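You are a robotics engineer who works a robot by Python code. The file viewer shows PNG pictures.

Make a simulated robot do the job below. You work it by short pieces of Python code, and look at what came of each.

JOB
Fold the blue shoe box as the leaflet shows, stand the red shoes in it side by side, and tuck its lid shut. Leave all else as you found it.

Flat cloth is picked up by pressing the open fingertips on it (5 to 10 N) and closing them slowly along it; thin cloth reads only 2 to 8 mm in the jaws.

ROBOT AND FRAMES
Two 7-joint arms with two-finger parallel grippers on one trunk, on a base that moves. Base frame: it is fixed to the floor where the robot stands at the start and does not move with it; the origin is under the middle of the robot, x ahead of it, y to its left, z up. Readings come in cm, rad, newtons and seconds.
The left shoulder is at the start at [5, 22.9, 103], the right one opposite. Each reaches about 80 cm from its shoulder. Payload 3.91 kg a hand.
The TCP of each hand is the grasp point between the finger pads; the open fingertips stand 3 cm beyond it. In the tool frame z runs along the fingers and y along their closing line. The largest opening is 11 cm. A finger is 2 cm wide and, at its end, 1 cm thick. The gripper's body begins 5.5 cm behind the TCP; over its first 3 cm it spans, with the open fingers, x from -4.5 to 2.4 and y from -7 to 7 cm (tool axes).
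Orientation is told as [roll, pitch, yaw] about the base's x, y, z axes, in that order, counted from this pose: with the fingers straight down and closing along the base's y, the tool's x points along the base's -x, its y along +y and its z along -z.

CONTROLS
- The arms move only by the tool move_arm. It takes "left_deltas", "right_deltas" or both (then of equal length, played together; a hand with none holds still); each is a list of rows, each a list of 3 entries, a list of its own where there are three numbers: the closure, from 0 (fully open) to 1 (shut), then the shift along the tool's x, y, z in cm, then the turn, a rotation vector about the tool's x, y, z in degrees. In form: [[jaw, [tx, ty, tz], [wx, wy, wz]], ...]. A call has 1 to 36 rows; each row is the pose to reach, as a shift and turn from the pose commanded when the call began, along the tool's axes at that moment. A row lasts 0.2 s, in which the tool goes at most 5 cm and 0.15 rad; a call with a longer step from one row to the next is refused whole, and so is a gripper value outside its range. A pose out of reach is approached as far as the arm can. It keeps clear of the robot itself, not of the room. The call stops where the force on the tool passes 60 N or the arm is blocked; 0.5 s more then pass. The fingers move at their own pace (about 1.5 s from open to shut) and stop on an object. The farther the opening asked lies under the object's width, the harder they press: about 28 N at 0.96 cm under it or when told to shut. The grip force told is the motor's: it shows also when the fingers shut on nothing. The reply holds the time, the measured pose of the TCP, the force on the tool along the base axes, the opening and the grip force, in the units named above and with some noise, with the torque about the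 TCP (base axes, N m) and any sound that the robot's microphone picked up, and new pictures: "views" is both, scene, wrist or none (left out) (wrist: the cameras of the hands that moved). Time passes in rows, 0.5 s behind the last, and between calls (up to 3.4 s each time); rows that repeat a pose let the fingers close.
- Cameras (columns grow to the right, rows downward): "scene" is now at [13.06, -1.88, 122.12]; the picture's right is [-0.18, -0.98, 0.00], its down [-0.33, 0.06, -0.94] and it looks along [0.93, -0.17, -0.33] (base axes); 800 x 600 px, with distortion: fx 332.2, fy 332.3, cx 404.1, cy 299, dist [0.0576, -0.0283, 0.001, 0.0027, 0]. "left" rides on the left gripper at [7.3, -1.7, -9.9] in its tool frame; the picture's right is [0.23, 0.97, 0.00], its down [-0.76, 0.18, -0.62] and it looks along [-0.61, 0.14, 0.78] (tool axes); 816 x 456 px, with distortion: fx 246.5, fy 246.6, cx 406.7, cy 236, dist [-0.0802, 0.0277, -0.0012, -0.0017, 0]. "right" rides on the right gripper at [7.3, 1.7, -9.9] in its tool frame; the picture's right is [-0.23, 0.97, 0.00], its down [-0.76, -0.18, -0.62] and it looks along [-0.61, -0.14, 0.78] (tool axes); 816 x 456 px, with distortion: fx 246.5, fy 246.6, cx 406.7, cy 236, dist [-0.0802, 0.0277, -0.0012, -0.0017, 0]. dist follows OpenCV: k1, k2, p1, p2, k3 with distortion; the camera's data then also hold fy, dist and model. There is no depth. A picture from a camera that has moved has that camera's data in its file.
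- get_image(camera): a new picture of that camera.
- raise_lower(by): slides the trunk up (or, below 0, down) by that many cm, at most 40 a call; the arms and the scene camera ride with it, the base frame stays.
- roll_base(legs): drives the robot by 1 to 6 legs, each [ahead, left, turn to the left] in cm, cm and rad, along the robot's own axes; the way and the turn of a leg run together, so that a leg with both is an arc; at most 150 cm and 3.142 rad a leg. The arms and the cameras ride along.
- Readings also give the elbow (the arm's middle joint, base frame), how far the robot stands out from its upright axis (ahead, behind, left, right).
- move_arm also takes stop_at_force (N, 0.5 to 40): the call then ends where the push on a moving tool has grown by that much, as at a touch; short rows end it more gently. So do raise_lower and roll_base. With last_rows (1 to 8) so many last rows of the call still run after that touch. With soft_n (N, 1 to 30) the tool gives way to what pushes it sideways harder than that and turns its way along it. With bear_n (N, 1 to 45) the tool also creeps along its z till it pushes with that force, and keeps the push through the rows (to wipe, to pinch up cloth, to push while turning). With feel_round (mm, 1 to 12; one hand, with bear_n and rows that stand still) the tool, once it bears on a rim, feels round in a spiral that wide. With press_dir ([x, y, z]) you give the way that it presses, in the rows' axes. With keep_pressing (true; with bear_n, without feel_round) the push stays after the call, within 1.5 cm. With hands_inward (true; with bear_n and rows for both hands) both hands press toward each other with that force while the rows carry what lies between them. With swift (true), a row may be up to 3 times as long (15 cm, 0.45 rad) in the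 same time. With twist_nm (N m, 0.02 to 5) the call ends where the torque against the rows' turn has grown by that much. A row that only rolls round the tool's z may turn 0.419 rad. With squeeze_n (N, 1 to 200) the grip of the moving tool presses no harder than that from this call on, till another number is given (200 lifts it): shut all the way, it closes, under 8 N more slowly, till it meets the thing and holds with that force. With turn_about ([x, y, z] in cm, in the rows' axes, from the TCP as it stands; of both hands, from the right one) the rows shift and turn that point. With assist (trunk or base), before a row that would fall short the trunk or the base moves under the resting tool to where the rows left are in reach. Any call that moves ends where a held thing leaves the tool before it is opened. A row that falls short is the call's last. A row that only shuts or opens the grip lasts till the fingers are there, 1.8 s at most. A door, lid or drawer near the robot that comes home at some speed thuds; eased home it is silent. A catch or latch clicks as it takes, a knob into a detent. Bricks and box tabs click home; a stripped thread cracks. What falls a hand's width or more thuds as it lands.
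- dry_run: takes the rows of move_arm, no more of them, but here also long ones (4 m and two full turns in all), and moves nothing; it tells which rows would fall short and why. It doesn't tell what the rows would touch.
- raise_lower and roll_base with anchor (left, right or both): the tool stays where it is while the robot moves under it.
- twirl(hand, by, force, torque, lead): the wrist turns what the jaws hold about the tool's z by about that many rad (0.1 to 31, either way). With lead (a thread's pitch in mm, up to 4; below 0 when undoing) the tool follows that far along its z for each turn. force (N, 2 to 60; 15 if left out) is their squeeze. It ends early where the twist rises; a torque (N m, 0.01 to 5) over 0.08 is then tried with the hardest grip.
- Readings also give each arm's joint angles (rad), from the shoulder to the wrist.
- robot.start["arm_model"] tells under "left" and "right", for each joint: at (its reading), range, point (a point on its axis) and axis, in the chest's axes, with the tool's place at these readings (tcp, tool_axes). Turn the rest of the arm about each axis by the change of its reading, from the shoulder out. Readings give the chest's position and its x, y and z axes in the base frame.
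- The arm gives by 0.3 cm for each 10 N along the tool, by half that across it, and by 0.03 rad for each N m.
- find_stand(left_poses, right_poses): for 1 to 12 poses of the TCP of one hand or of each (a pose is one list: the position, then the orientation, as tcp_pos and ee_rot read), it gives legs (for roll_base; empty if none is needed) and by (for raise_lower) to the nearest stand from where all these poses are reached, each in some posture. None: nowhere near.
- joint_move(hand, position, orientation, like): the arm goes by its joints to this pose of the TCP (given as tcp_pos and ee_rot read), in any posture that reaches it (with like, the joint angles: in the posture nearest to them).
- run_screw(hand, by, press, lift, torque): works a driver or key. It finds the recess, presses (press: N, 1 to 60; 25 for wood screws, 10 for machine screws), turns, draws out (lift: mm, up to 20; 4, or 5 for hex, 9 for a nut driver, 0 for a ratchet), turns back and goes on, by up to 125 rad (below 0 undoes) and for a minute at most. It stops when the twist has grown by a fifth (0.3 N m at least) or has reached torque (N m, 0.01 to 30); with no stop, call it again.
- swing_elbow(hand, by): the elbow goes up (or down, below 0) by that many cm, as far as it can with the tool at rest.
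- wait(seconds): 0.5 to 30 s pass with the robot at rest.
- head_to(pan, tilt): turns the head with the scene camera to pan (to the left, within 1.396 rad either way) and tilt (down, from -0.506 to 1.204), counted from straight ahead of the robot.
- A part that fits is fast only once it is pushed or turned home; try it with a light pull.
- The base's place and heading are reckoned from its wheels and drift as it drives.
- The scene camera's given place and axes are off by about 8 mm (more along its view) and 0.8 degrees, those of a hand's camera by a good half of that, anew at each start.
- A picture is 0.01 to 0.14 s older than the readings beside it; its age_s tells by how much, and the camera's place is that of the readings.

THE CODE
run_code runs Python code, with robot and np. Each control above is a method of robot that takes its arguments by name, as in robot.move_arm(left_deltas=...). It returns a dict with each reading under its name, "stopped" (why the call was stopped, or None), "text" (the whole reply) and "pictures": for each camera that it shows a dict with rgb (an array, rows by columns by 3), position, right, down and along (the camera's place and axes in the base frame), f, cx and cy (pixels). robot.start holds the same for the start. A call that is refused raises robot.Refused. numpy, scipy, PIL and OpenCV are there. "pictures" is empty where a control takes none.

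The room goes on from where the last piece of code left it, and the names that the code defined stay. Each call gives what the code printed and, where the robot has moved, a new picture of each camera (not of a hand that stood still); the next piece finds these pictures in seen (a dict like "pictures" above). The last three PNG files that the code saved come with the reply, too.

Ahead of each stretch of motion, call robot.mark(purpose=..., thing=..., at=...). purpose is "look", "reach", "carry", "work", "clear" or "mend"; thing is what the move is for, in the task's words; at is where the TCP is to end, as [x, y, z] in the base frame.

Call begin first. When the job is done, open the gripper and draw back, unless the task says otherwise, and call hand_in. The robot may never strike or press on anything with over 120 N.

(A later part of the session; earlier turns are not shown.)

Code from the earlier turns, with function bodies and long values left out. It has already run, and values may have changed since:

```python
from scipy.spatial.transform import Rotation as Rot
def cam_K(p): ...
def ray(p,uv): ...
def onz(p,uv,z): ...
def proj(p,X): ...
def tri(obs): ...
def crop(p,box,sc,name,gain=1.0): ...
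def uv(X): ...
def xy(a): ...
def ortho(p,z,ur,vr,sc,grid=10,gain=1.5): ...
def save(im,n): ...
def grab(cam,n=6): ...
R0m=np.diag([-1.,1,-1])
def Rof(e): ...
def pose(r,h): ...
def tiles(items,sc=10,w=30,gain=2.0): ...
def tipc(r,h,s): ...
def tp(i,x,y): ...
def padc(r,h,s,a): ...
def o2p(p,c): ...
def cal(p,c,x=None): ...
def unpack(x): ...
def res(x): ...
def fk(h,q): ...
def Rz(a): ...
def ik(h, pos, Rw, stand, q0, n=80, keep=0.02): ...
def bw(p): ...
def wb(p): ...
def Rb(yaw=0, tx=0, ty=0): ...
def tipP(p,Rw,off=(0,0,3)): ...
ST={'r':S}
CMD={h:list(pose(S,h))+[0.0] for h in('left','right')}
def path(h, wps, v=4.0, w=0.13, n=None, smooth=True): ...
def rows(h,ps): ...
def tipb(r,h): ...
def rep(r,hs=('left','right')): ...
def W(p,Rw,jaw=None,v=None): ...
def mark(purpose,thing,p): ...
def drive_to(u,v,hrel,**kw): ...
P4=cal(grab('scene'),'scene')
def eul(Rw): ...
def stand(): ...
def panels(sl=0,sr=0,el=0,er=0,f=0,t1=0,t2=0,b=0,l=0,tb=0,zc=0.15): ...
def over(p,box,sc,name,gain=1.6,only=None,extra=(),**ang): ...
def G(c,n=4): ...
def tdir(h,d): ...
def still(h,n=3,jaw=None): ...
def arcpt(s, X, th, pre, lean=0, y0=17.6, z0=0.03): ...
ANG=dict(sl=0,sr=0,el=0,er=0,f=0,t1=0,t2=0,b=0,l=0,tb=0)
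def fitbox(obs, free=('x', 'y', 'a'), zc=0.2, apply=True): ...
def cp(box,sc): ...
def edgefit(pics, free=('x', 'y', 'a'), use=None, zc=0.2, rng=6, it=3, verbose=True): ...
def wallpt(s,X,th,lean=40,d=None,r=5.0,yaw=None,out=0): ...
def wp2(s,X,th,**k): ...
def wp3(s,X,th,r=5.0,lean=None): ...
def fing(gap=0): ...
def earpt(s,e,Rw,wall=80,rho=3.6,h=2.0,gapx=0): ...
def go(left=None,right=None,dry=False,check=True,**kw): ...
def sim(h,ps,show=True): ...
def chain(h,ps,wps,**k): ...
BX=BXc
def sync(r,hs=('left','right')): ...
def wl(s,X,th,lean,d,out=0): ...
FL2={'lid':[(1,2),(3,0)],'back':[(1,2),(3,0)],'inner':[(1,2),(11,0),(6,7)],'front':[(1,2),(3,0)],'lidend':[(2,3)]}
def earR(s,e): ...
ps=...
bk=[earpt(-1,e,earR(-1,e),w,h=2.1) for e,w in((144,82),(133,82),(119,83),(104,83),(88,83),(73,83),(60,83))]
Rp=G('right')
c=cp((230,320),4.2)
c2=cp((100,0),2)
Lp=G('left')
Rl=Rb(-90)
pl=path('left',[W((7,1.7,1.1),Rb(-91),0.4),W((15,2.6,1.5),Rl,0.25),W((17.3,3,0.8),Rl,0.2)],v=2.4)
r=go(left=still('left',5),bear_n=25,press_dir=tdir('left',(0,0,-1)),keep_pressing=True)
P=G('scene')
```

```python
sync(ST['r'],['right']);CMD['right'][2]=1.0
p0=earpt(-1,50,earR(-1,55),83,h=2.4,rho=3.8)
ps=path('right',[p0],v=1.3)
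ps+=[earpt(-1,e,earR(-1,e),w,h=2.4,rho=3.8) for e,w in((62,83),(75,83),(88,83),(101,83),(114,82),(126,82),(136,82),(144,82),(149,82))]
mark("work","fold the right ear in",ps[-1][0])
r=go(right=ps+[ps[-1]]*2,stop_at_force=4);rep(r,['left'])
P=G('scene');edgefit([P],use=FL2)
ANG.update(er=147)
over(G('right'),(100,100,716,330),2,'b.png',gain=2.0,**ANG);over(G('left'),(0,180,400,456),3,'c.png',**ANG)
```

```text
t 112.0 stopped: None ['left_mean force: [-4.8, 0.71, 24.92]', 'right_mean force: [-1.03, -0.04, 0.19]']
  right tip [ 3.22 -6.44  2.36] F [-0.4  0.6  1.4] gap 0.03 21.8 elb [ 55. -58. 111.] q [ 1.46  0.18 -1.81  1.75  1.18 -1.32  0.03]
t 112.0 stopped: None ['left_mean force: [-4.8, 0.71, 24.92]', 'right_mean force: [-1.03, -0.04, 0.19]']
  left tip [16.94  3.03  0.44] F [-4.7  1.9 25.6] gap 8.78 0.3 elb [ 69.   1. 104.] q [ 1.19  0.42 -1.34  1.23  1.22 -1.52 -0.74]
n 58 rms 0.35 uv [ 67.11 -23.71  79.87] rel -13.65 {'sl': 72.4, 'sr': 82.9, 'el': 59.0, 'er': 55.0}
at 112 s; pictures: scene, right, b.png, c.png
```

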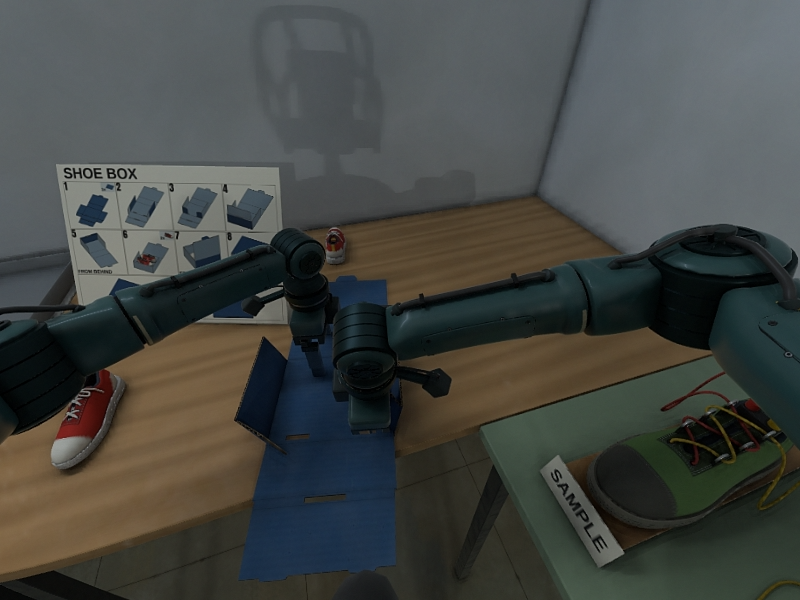

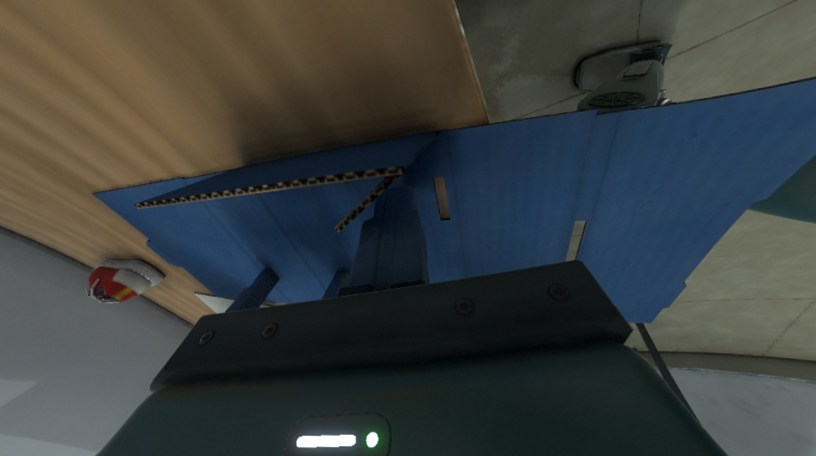

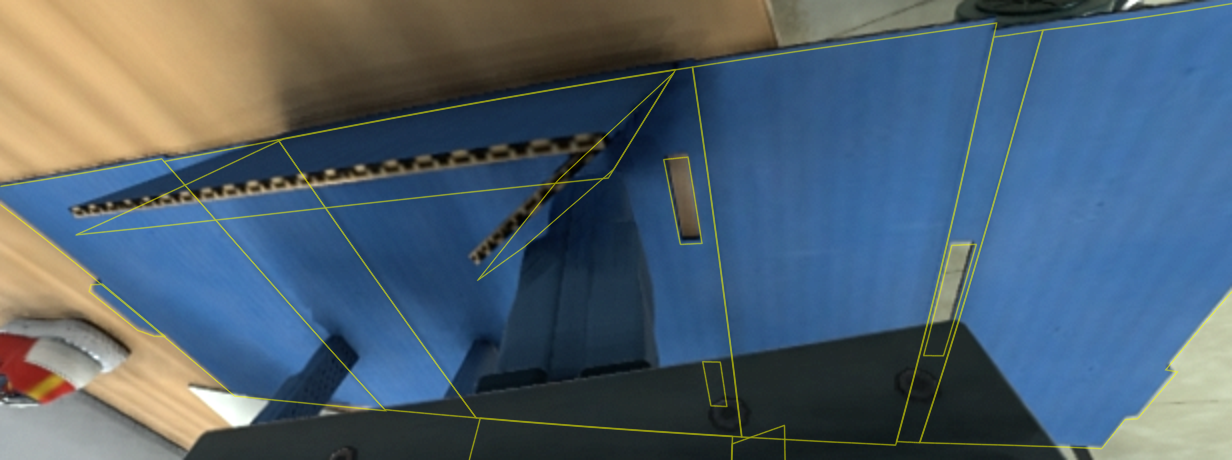

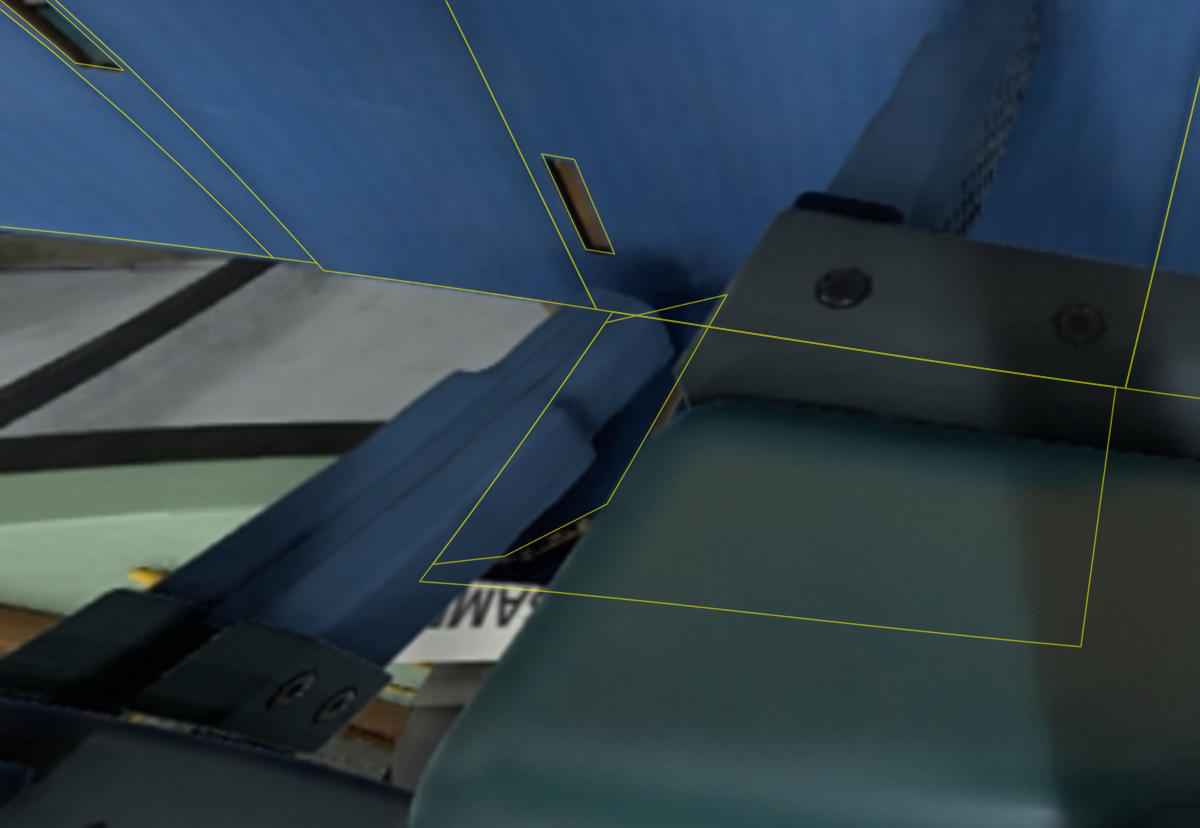

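```python
bk=[earpt(-1,e,earR(-1,e),w,h=2.4,rho=3.8) for e,w in((144,82),(133,82),(119,83),(104,83),(88,83),(73,83))]
Re=Rb(90,4,22)
bk=chain('right',bk,[W((-3.2,-4.5,2.6),Rb(90,8,14)),W((-5.4,2,2.8),Rb(90,5,18)),W((-5.6,6.5,2.8),Re),earpt(1,48,Re,72,h=2.8,rho=3.9)+(1.5,)],v=3)
sw=[earpt(1,e,Re,w,h=2.8,rho=3.9) for e,w in((60,73),(73,74),(86,74),(99,74),(112,73),(124,73),(135,73),(144,73),(150,73))]
print(np.array([wb(p+3*Rm[:,2]) for p,Rm,j in bk+sw]).round(1).tolist())
print(go(right=bk+sw,dry=True));_=sim('right',(bk+sw)[::3])
```

```text
[[2.7, -6.3, 2.4], [1.9, -5.9, 2.4], [1.0, -5.6, 2.4], [0.1, -5.7, 2.4], [-0.8, -5.9, 2.4], [-2.0, -6.4, 2.4], [-3.3, -4.3, 2.6], [-4.4, -1.7, 2.7], [-5.2, 1.0, 2.8], [-5.6, 3.9, 2.8], [-5.6, 6.6, 2.8], [-4.9, 8.0, 2.8], [-3.6, 8.6, 2.8], [-2.9, 7.5, 2.8], [-2.0, 6.7, 2.8], [-1.0, 6.2, 2.8], [-0.1, 6.0, 2.8], [0.7, 5.9, 2.8], [1.5, 6.1, 2.8], [2.3, 6.3, 2.8], [2.8, 6.7, 2.8], [3.2, 7.0, 2.8]]
dry 22 every row is in reach
every row is in reach
[ 2.7 -6.3  2.4] [ 1.46  0.16 -1.81  1.76  1.18 -1.32  0.05] 0.0 [ 54. -57. 111.]
[ 0.1 -5.7  2.4] [ 1.44  0.22 -1.81  1.88  1.11 -1.27  0.13] 0.0 [ 54. -59. 110.]
[-3.3 -4.3  2.6] [ 1.42  0.19 -1.82  1.98  1.04 -1.3   0.27] 0.0 [ 54. -58. 110.]
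[-5.6  3.9  2.8] [ 1.4  -0.15 -1.83  1.79  1.   -1.44  0.41] 0.0 [ 56. -48. 109.]
[-3.6  8.6  2.8] [ 1.39 -0.29 -1.82  1.58  1.   -1.43  0.35] 0.0 [ 56. -43. 109.]
[-1.   6.2  2.8] [ 1.41 -0.21 -1.82  1.6   1.01 -1.39  0.29] 0.0 [ 57. -46. 110.]
[1.5 6.1 2.8] [ 1.41 -0.19 -1.81  1.54  1.02 -1.35  0.22] 0.0 [ 57. -47. 110.]
[3.2 7.  2.8] [ 1.41 -0.22 -1.81  1.45  1.04 -1.33  0.16] 0.0 [ 57. -46. 110.]
at 112 s; pictures: scene
```

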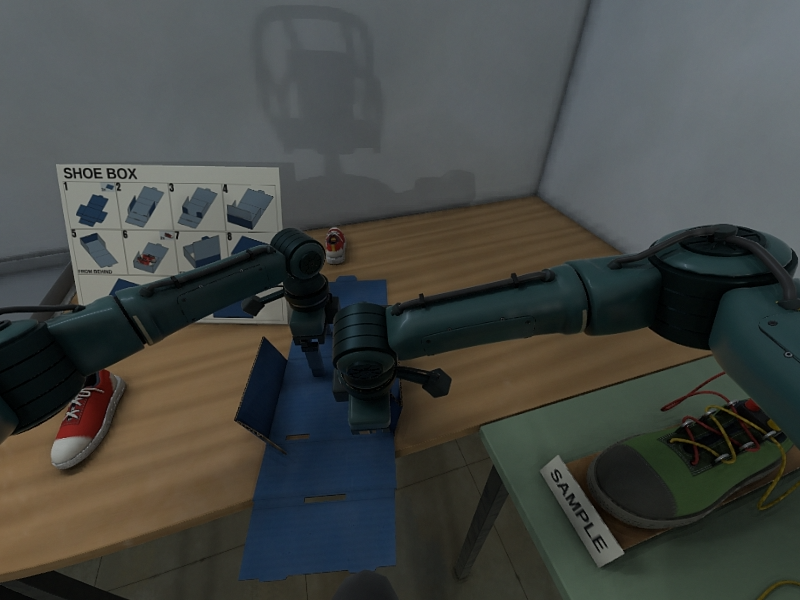

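```python
mark("reach","left ear",bk[-1][0])
r=go(right=bk)
Rp=G('right');Lp=G('left');ANG.update(er=80,sr=80)
over(Lp,(0,180,400,456),3,'a.png',**ANG)
mark("work","fold the left ear in",sw[-1][0])
r=go(right=sw+[sw[-1]]*4,stop_at_force=4);rep(r,['left'])
P=G('scene');edgefit([P],use=FL2)
ANG.update(el=147)
over(G('right'),(100,0,716,330),2,'b.png',gain=2.0,**ANG);over(P,(200,250,500,600),3.3,'c.png',**ANG)
```

```text
t 115.1 stopped: None []
  right tip [-3.36  8.68  2.81] F [0.  0.1 0.7] gap 0.03 21.7 elb [ 57. -43. 109.] q [ 1.39 -0.29 -1.82  1.57  1.01 -1.43  0.34]
t 119.2 stopped: None ['left_mean force: [-4.06, 0.47, 24.61]', 'right_mean force: [-0.32, -0.58, -0.05]']
  right tip [3.39 6.88 2.81] F [-0.  -0.2 -0.2] gap 0.03 21.8 elb [ 57. -46. 110.] q [ 1.41 -0.22 -1.81  1.44  1.04 -1.32  0.16]
t 119.2 stopped: None ['left_mean force: [-4.06, 0.47, 24.61]', 'right_mean force: [-0.32, -0.58, -0.05]']
  left tip [16.94  3.04  0.44] F [-4.1  2.6 23.9] gap 8.78 0.2 elb [ 69.   1. 104.] q [ 1.19  0.42 -1.34  1.23  1.22 -1.52 -0.74]
n 52 rms 0.24 uv [ 67.13 -23.7   79.87] rel -13.61 {'sl': 72.4, 'sr': 80.0, 'el': 59.0, 'er': 80.0}
at 119 s; pictures: scene, right, a.png, b.png, c.png
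```

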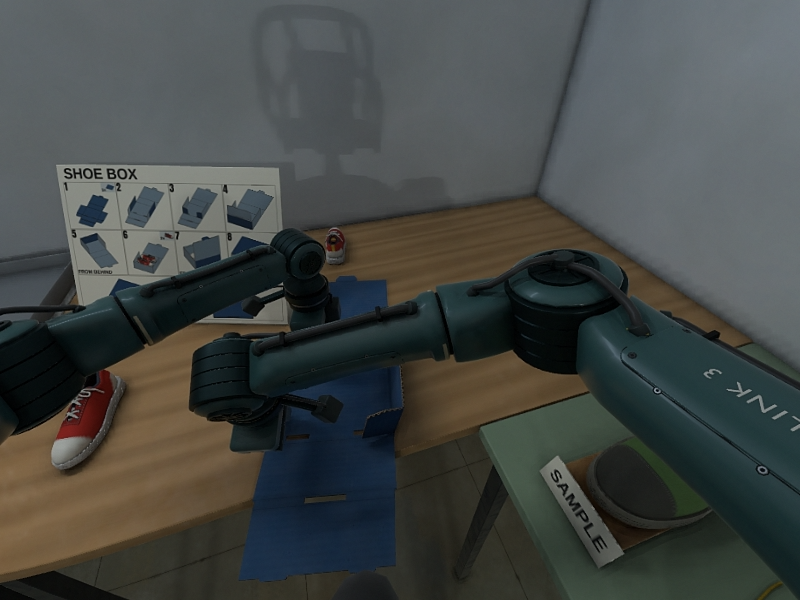

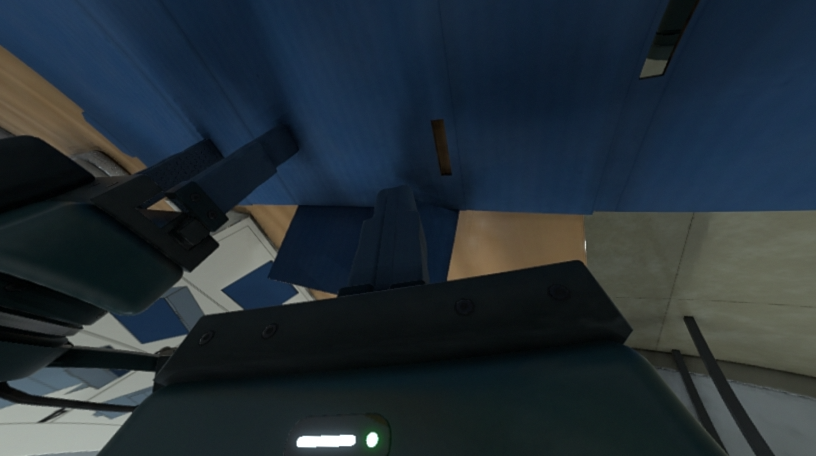

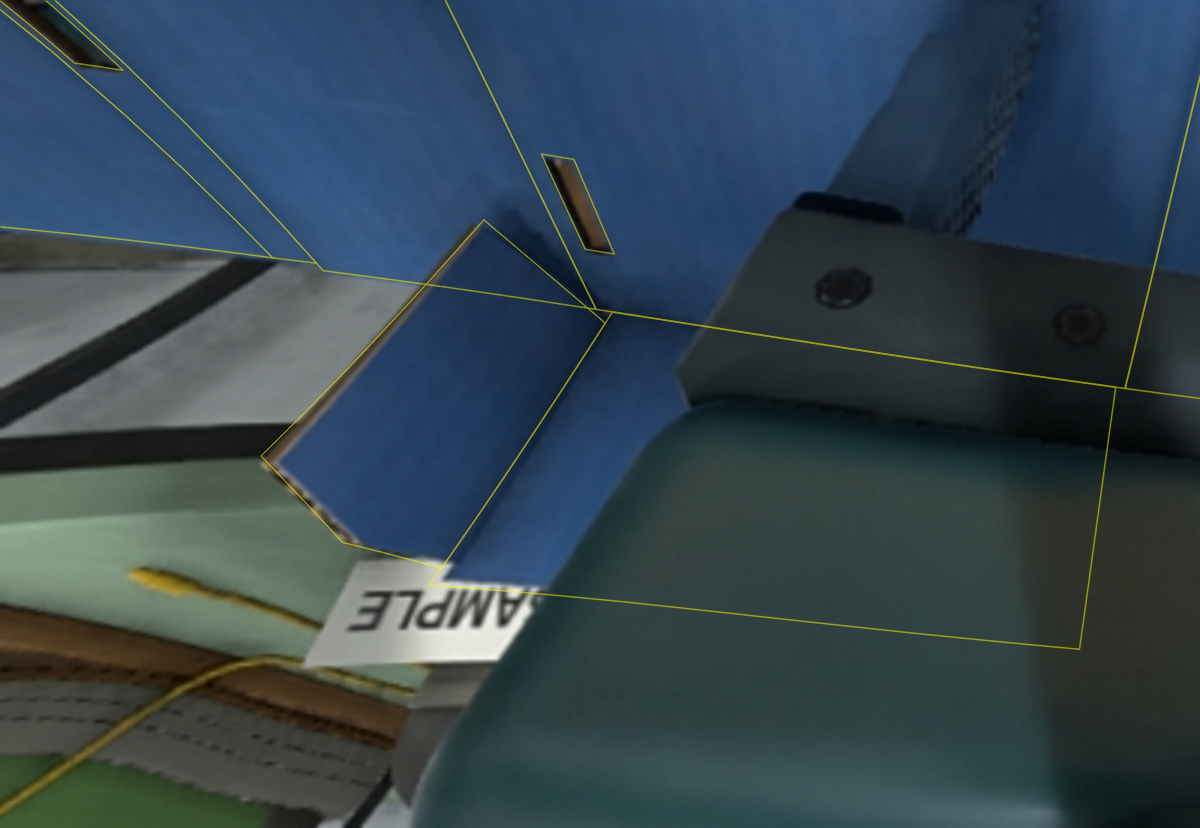

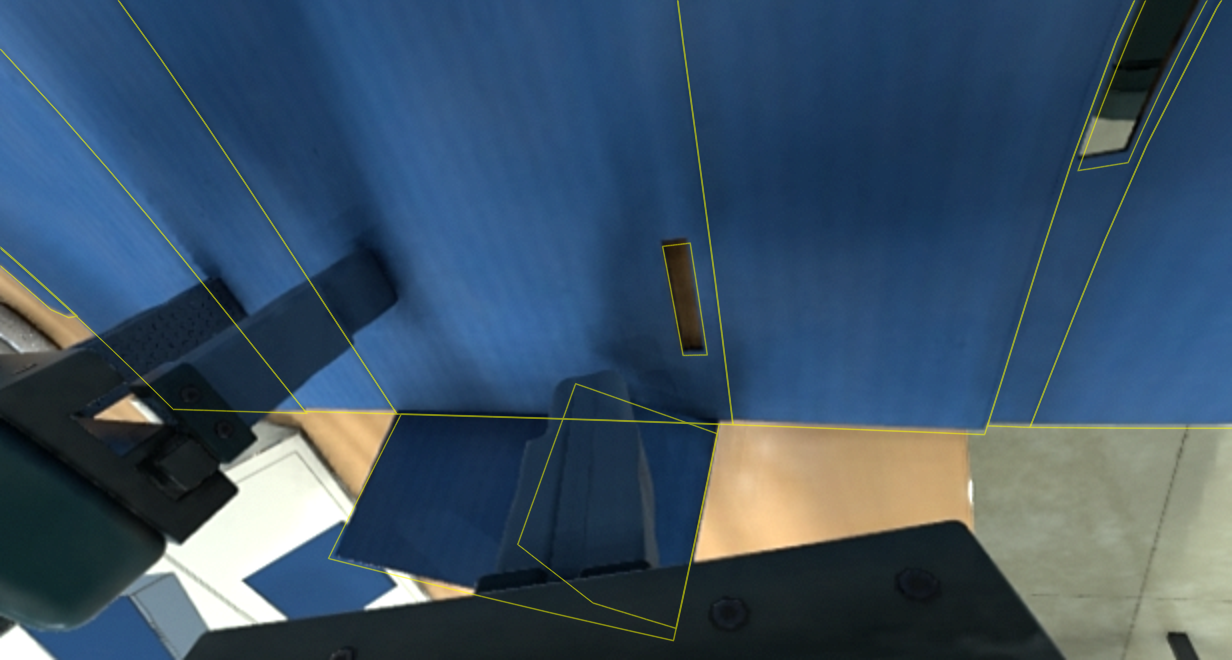

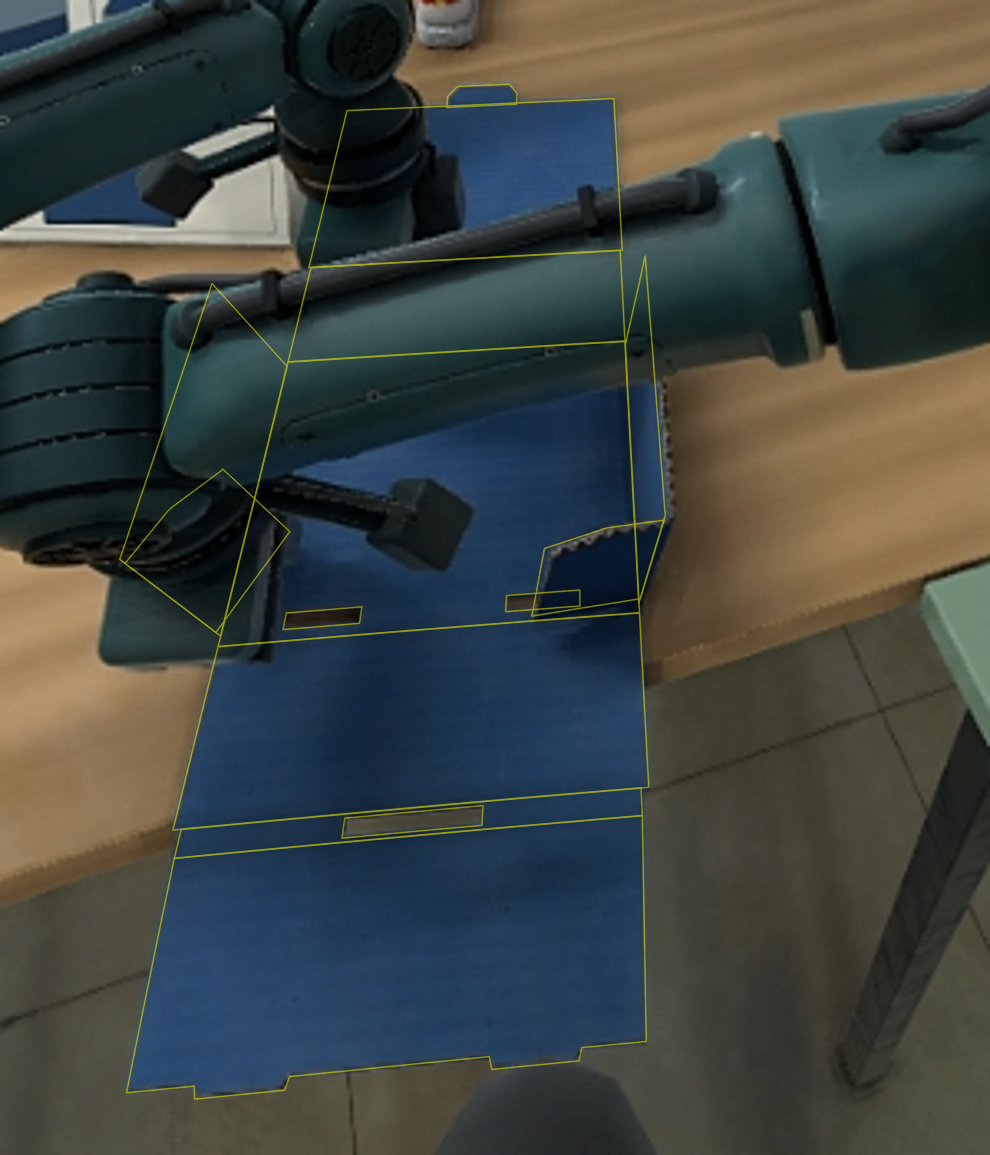

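```python
def fdense(gap=0):
    g=gap/2;o=[]
    for z in np.arange(3,-5.51,-.125):
        w=g+(1.0 if z>0 else 1.65)
        if z>2.7: w-=.25
        o+=[(x,y*w,z) for x in(-1,1) for y in(-1,1)]
    return np.array(o)
def Rp2(p,lean=0): # right hand, closing along X: lean about the closing line, then pitch
    return Rz(BX['a'])@Rot.from_rotvec([0,-np.radians(p),0]).as_matrix()@Rot.from_rotvec([np.radians(lean),0,0]).as_matrix()@Rz(np.pi/2)@R0m
def frontpt(f,Yt,p,lean,r=5.6):
    Rw=Rp2(p,lean);F=(fdense()-[0,0,3])@(Rz(BX['a']).T@Rw).T;t=np.radians(f)
    n=np.array([np.sin(t),0,np.cos(t)]);e=np.array([-np.cos(t),0,np.sin(t)])
    F=F[F[:,1]+Yt>-9.42];s=F@n;k=F[s>s.max()-.02].mean(0)
    c=np.array([0,Yt,.15])+e*(r-k@e)-n*(s.max()+.15)
    return (tipP(c,Rw),Rw,1.0)
fs=[0,5,12,20,28,36,44,52,59,66,72,78,83,87]
lift=[frontpt(f,np.interp(f,[0,52,59,72,87],[-9.2,-9.1,-8.5,-6.6,-4.6]),np.interp(f,[0,12,87],[0,0,48]),np.interp(f,[0,36,87],[32,32,14]),r=np.interp(f,[0,87],[5.2,6.0])) for f in fs]
bk=[earpt(1,e,Re,w,h=2.8,rho=3.9) for e,w in((144,73),(132,73),(117,73),(101,73),(85,73),(70,73))]
l0=lift[0];B_=Rz(BX['a'])
bk=chain('right',bk,[W((-4.6,3,3.6),Rb(90,10,16)),W((-6,-6,3.6),Rb(90,24,5)),(l0[0]+B_@[0,-2.0,2.4],l0[1],1.0,2.0),(l0[0]+B_@[0,-1.5,-.3],l0[1],1.0,1.3),(l0[0]+B_@[0,-.3,-.25],l0[1],1.0,1.0)],v=3.6)
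print(np.array([wb(p+3*Rm[:,2]) for p,Rm,j in bk+lift]).round(1).tolist())
print('cam',uv(bk[-2][0]+bk[-2][1]@np.array([7.2,2.4,-9.6])))
print([round(Rot.from_matrix(a[1].T@b[1]).magnitude(),2) for a,b in zip(bk+lift,(bk+lift)[1:])])
print(len(bk+lift));go(right=bk+lift,dry=True);_=sim('right',(bk+lift)[::4]+[lift[-1]])
```

```text
[[2.8, 6.7, 2.8], [2.1, 6.2, 2.8], [1.1, 6.0, 2.8], [0.0, 6.0, 2.8], [-1.0, 6.3, 2.8], [-2.2, 6.9, 2.8], [-4.2, 4.1, 3.5], [-5.1, 0.9, 3.6], [-5.6, -2.7, 3.6], [-6.0, -5.7, 3.6], [-5.9, -7.8, 3.2], [-5.5, -9.8, 2.2], [-5.2, -11.0, 0.9], [-5.2, -11.2, -0.4], [-5.2, -11.0, -2.0], [-5.2, -10.6, -2.5], [-5.2, -9.5, -2.5], [-5.2, -9.2, -2.2], [-6.2, -9.2, -1.8], [-6.2, -9.2, -1.1], [-5.9, -9.2, -0.5], [-5.5, -9.1, 0.2], [-4.9, -9.1, 0.8], [-4.2, -9.1, 1.2], [-3.3, -9.1, 1.6], [-2.5, -8.5, 0.7], [-2.1, -7.5, 1.9], [-2.7, -6.6, 5.0], [-2.1, -5.8, 5.2], [-1.6, -5.1, 5.7], [-1.1, -4.6, 5.7]]
cam [ 54.253 -44.608  84.214]
[0.0, 0.0, 0.0, 0.0, 0.0, 0.11, 0.11, 0.11, 0.11, 0.06, 0.05, 0.05, 0.03, 0.0, 0.0, 0.0, 0.0, 0.0, 0.0, 0.09, 0.09, 0.09, 0.1, 0.1, 0.09, 0.09, 0.08, 0.08, 0.06, 0.05]
31
dry 31 every row is in reach
[2.8 6.7 2.8] [ 1.41 -0.21 -1.81  1.47  1.03 -1.33  0.18] 0.0 [ 57. -46. 110.]
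[-1.   6.3  2.8] [ 1.41 -0.21 -1.83  1.6   1.01 -1.39  0.3 ] 0.0 [ 57. -46. 110.]
[-5.6 -2.7  3.6] [ 1.37  0.27 -1.77  2.06  1.04 -1.16  0.25] 0.0 [ 53. -60. 109.]
[ -5.2 -11.    0.9] [ 1.31  0.69 -1.82  2.09  1.27 -0.79 -0.2 ] 0.0 [ 44. -70. 108.]
[-5.2 -9.5 -2.5] [ 1.23  0.63 -1.85  2.    1.23 -0.72 -0.23] 0.0 [ 45. -69. 106.]
[-5.9 -9.2 -0.5] [ 1.25  0.65 -1.84  2.11  1.05 -0.76 -0.08] 0.0 [ 44. -69. 106.]
[-3.3 -9.1  1.6] [ 1.21  0.61 -1.83  2.24  0.52 -1.    0.17] 0.001 [ 45. -68. 105.]
[-2.1 -5.8  5.2] [ 1.19  0.34 -1.83  2.25  0.26 -1.46  0.3 ] 0.0 [ 50. -62. 103.]
[-1.1 -4.6  5.7] [ 1.19  0.25 -1.86  2.2   0.19 -1.58  0.31] 0.0 [ 51. -59. 103.]
at 119 s; pictures: scene
```

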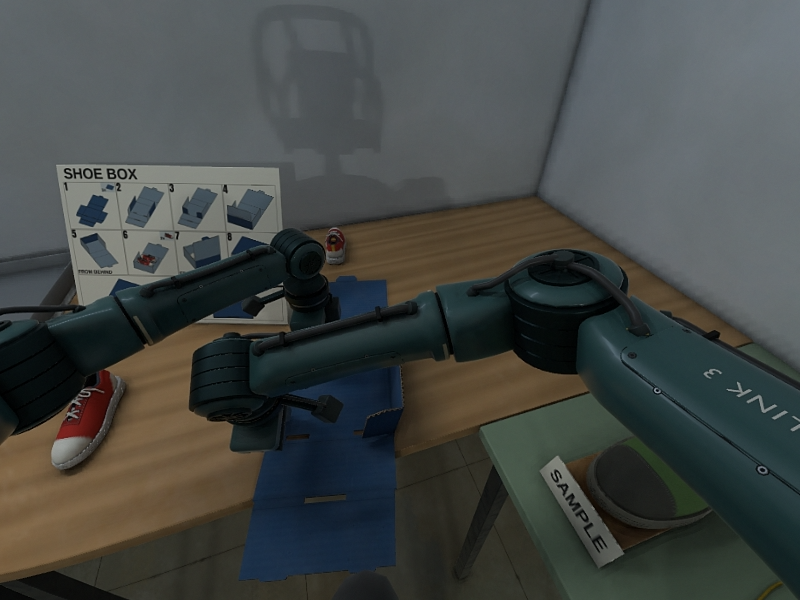

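```python
def boxpts(x,y,z,st=.7):
    g=[np.linspace(a,b,max(2,int((b-a)/st)+1)) for a,b in(x,y,z)]
    P_=np.array(np.meshgrid(*g,indexing='ij')).reshape(3,-1).T
    m=np.zeros(len(P_),bool)
    for k,(a,b) in enumerate((x,y,z)): m|=np.isclose(P_[:,k],a)|np.isclose(P_[:,k],b)
    return P_[m]
def handpts(h):
    s=1 if h=='right' else -1
    w=np.array([(4.3*np.cos(a),4.3*np.sin(a),z) for a in np.linspace(0,6.28,24) for z in np.arange(-24,-11.9,1)])
    return np.vstack([boxpts((-2.4,2.4),(-7,7),(-8.5,-5.5)),boxpts((-2.6,2.6),(-6.6,6.6),(-12,-8.5)),boxpts((-4.5,-2.4),(-2.3,2.3),(-10,-5.5)),w,boxpts((5.6,9.8),(s*2.1-1.9,s*2.1+1.9),(-12.8,-9.0))])
HP={h:handpts(h) for h in('left','right')}
def fingpts(gap,part='all'):
    g=gap/2;o=[]
    for s in(-1,1):
        if part in('all','tip'): o.append(boxpts((-1,1),tuple(sorted((s*g,s*(g+1)))),(0,3),.4))
        if part in('all','thick'): o.append(boxpts((-1,1),tuple(sorted((s*g,s*(g+1.65)))),(-5.5,0),.4))
    return np.vstack(o)
def pdist(Pb,poly):
    o=poly[0];e1=poly[1]-o;e1=e1/np.linalg.norm(e1);n=np.cross(e1,poly[2]-o);n/=np.linalg.norm(n);e2=np.cross(n,e1)
    q=(poly-o)@np.array([e1,e2]).T;a=(Pb-o)@np.array([e1,e2,n]).T
    dx=np.maximum(0,np.maximum(q[:,0].min()-a[:,0],a[:,0]-q[:,0].max()));dy=np.maximum(0,np.maximum(q[:,1].min()-a[:,1],a[:,1]-q[:,1].max()))
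    return np.sqrt(dx**2+dy**2+a[:,2]**2).min()-.15
def clear(h,ps_,ang,pts=None,skip=()):
    p,Rm=ps_[:2];Pb=wb(p+(HP[h] if pts is None else pts)@Rm.T)
    d={k:pdist(Pb,q) for k,q in panels(**{**ANG,**ang}).items() if 'slot' not in k and k not in skip}
    k=min(d,key=d.get);return k,round(float(d[k]),1)
ANG.update(sl=71,el=85,sr=79,er=85)
def frontpt(f,Yt,p,lean,r=5.6):
    Rw=Rp2(p,lean);F=(fdense()-[0,0,3])@(Rz(BX['a']).T@Rw).T;t=np.radians(f)
    n=np.array([np.sin(t),0,np.cos(t)]);e=np.array([-np.cos(t),0,np.sin(t)])
    F=F[F[:,1]+Yt>-9.42];s=F@n
    c=np.array([0,Yt,.15])+e*r-n*(s.max()+.15)
    return (tipP(c,Rw),Rw,1.0)
fs=[0,5,12,20,28,36,44,52,60,68,75,81,85,87,88,88]
Ys=[-9.2]*3+[-9.15,-9.1,-9.05,-9,-9,-9,-8.9,-8.7,-8.3,-7.5,-6.4,-5.3,-4.6]
Ps=[0,0,1,5,11,17,23,29,35,40,44,47,49,50,51,52]
Ls=[32,33,35,38,40,40,40,40,39,37,34,30,25,20,16,13]
lift=[frontpt(f,y,p,l,r=np.interp(f,[0,50,87],[5.6,5.0,5.6])) for f,y,p,l in zip(fs,Ys,Ps,Ls)]
for f,q in zip(fs,lift): print(f,wb(q[0]+3*q[1][:,2]).round(1),clear('right',q,dict(f=f)),clear('right',q,dict(f=f),fingpts(0,'thick')),clear('right',q,dict(f=f),fingpts(0),skip=('front',)))
print([round(Rot.from_matrix(a[1].T@b[1]).magnitude(),2) for a,b in zip(lift,lift[1:])])
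```

```text
0 [-5.6 -9.2 -2.2] ('sider', 0.9) ('front', 0.7) ('top', 0.6)
5 [-5.7 -9.2 -1.7] ('sider', 0.9) ('front', 0.7) ('top', 0.5)
12 [-5.8 -9.2 -1. ] ('sider', 1.2) ('front', 0.6) ('top', 0.5)
20 [-5.8 -9.1 -0.2] ('sider', 2.0) ('front', 0.6) ('top', 0.7)
28 [-5.7 -9.1  0.6] ('sider', 3.2) ('front', 0.7) ('top', 0.8)
36 [-5.4 -9.   1.5] ('inner', 2.4) ('front', 0.6) ('top', 0.7)
44 [-4.9 -9.   2.3] ('inner', 1.8) ('front', 0.6) ('top', 0.5)
52 [-4.2 -9.   3.2] ('inner', 1.8) ('front', 0.8) ('top', 0.4)
60 [-3.5 -9.   4.1] ('inner', 1.6) ('top', 0.9) ('top', 0.2)
68 [-2.7 -8.9  4.7] ('inner', 1.9) ('inner', 0.7) ('top', 0.2)
75 [-2.  -8.7  5.2] ('inner', 2.2) ('inner', 0.6) ('top', 0.3)
81 [-1.9 -8.3  5.4] ('inner', 1.7) ('inner', 1.4) ('top', 0.8)
85 [-1.5 -7.5  5.6] ('inner', 1.9) ('inner', 1.4) ('earr', 0.6)
87 [-1.2 -6.4  5.7] ('inner', 1.9) ('inner', 1.4) ('earr', 0.3)
88 [-1.  -5.3  5.7] ('inner', 2.0) ('inner', 1.6) ('earr', 0.1)
88 [-1.  -4.6  5.7] ('inner', 2.1) ('inner', 1.7) ('earr', 0.1)
[0.02, 0.04, 0.09, 0.11, 0.1, 0.1, 0.1, 0.11, 0.09, 0.09, 0.09, 0.09, 0.09, 0.07, 0.06]
at 119 s; pictures: none, as the robot has not moved
```

```python
bk=[earpt(1,e,Re,w,h=2.8,rho=3.9) for e,w in((144,73),(132,73),(117,73),(101,73),(85,73),(70,73))]
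l0=lift[0]
bk=chain('right',bk,[W((-4.6,3,3.6),Rb(90,10,16)),W((-6,-6,3.6),Rb(90,24,5)),(l0[0]+B_@[0,-1.8,2.6],l0[1],1.0,2.0),(l0[0]+B_@[0,-1.2,-.3],l0[1],1.0,1.3),(l0[0]+B_@[0,-.4,-.25],l0[1],1.0,1.0)],v=3.6)
print([clear('right',q,{})[1] for q in bk[5:]],[clear('right',q,{},fingpts(0))[1] for q in bk[5:]])
print('cam',uv(bk[-2][0]+bk[-2][1]@np.array([7.2,2.4,-9.6])))
go(right=bk+lift,dry=True)
mark("reach","front wall of the blue shoe box",bk[-1][0])
r=go(right=bk)
P=G('scene');edgefit([P],use=FL2)
over(P,(200,300,560,600),3.3,'a.png',**ANG);over(G('right'),(100,0,716,330),2,'b.png',**ANG)
```

```text
[4.1, 5.5, 5.3, 4.2, 3.8, 3.8, 3.7, 3.2, 2.8, 2.3, 2.2, 1.3] [1.2, 2.8, 2.8, 2.8, 2.8, 2.6, 1.8, 1.4, 0.7, 0.9, 1.1, 0.4]
cam [ 53.891 -44.407  84.235]
dry 33 every row is in reach
t 123.0 stopped: None []
  right tip [-5.41 -9.67 -2.51] F [-0.3  0.3  0.2] gap 0.03 21.8 elb [ 44. -69. 105.] q [ 1.21  0.65 -1.82  2.01  1.23 -0.74 -0.24]
n 68 rms 0.32 uv [ 67.13 -23.71  79.87] rel -13.6 {'sl': 71.0, 'sr': 79.0, 'el': 85.0, 'er': 85.0}
at 123 s; pictures: scene, right, a.png, b.png
```

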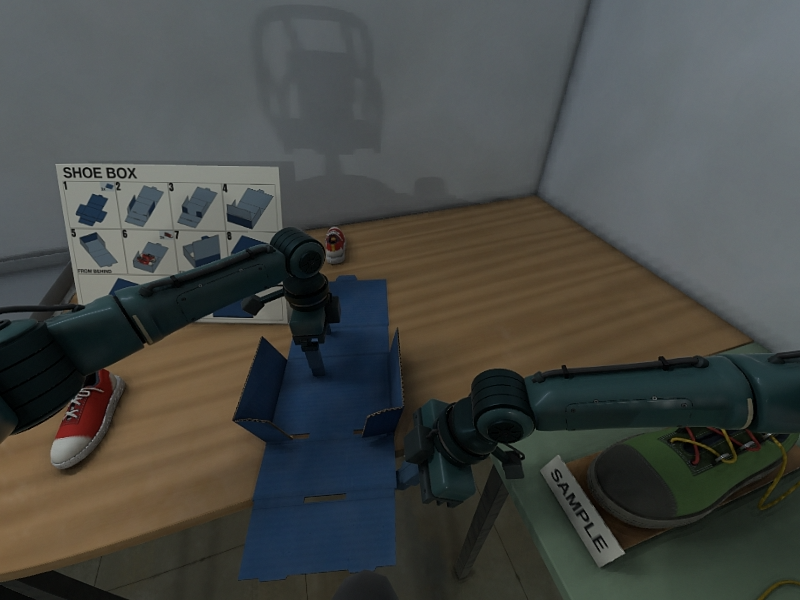

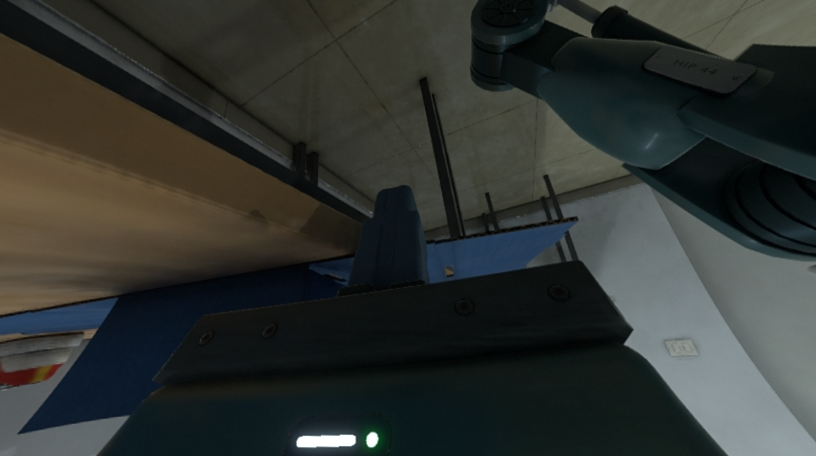

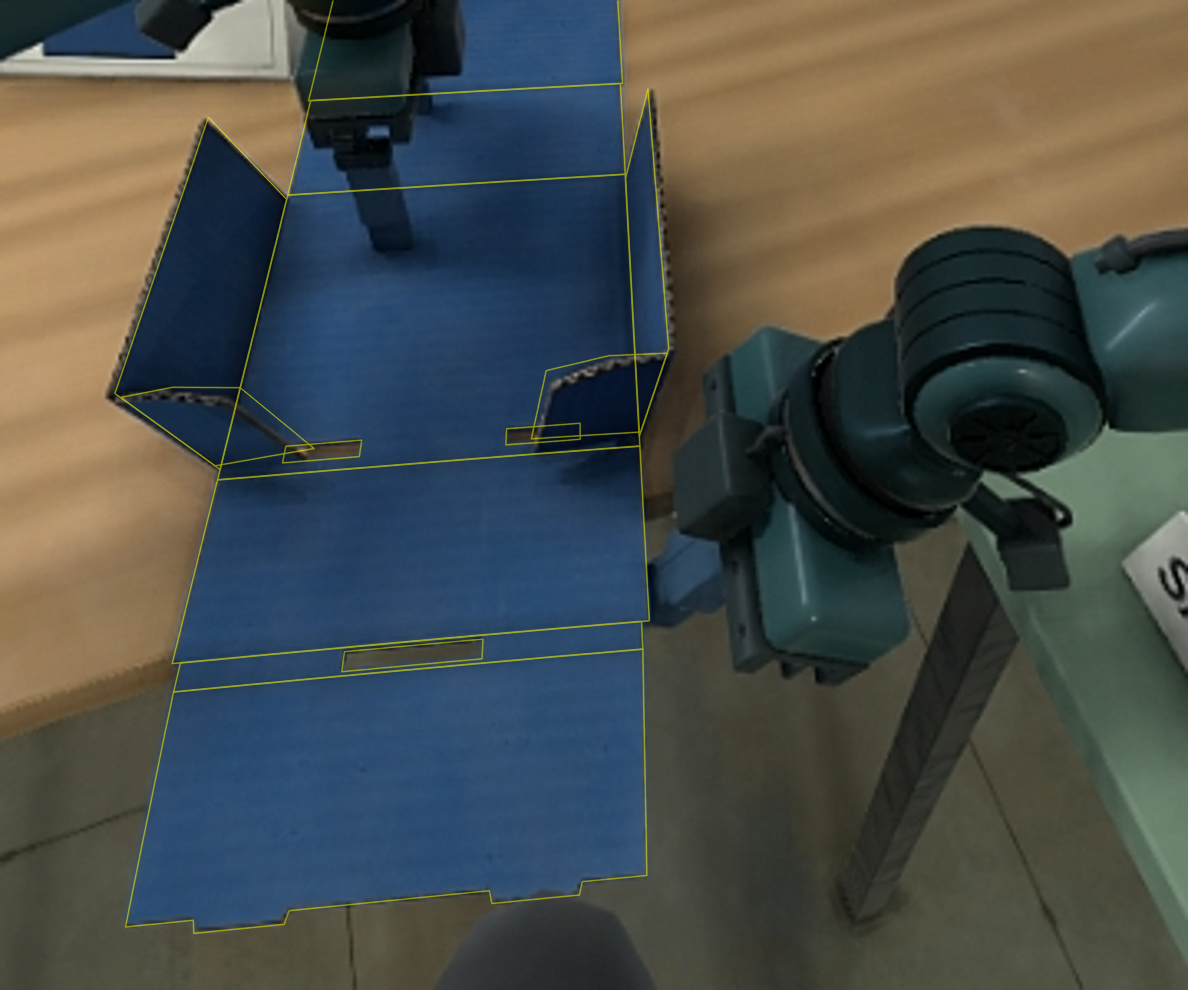

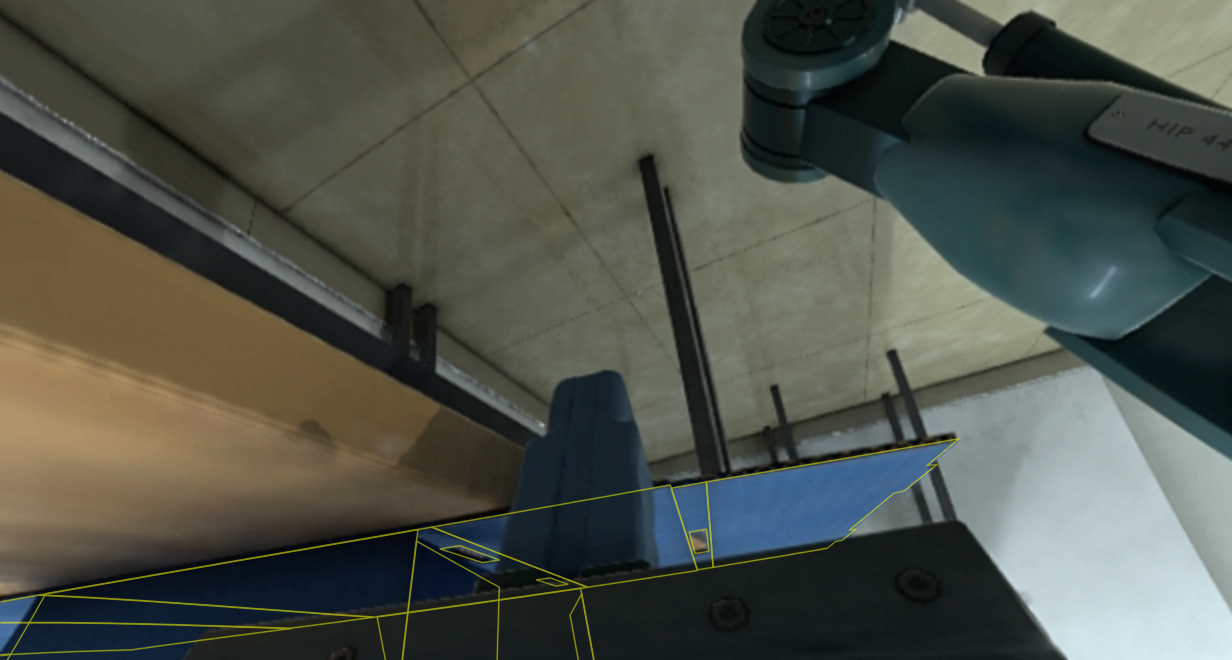

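```python
ANG.update(sl=70,el=81,sr=78,er=80)
mark("work","fold the front wall up",lift[-1][0])
r=go(right=lift+[lift[-1]]*2,stop_at_force=8);rep(r,['left'])
P=G('scene');ANG.update(f=87,el=88,er=88)
edgefit([P],use={'lid':[(1,2),(3,0)],'back':[(1,2),(3,0)],'lidend':[(2,3)]},free=('x','y'))
over(P,(200,250,500,520),3.8,'a.png',**ANG);over(G('right'),(100,0,716,330),2,'b.png',**ANG);over(G('left'),(0,0,500,456),2,'c.png',**ANG)
```

```text
t 128.9 stopped: None ['left_mean force: [-4.27, 1.32, 24.94]', 'right_mean force: [-1.77, -1.16, -0.36]']
  right tip [-0.77 -4.76  5.82] F [-2.  -0.   0.2] gap 0.03 22.5 elb [ 47. -59.  95.] q [ 0.89  0.29 -1.66  2.19 -0.05 -1.63  0.04]
t 128.9 stopped: None ['left_mean force: [-4.27, 1.32, 24.94]', 'right_mean force: [-1.77, -1.16, -0.36]']
  left tip [17.01  3.03  0.48] F [-3.6  1.4 24.1] gap 8.77 0.0 elb [ 69.   0. 104.] q [ 1.19  0.41 -1.34  1.23  1.22 -1.52 -0.74]
n 33 rms 0.28 uv [ 67.01 -23.69  79.87] rel -13.6 {'sl': 70.0, 'sr': 78.0, 'el': 88.0, 'er': 88.0, 'f': 87.0}
at 129 s; pictures: scene, right, a.png, b.png, c.png
```

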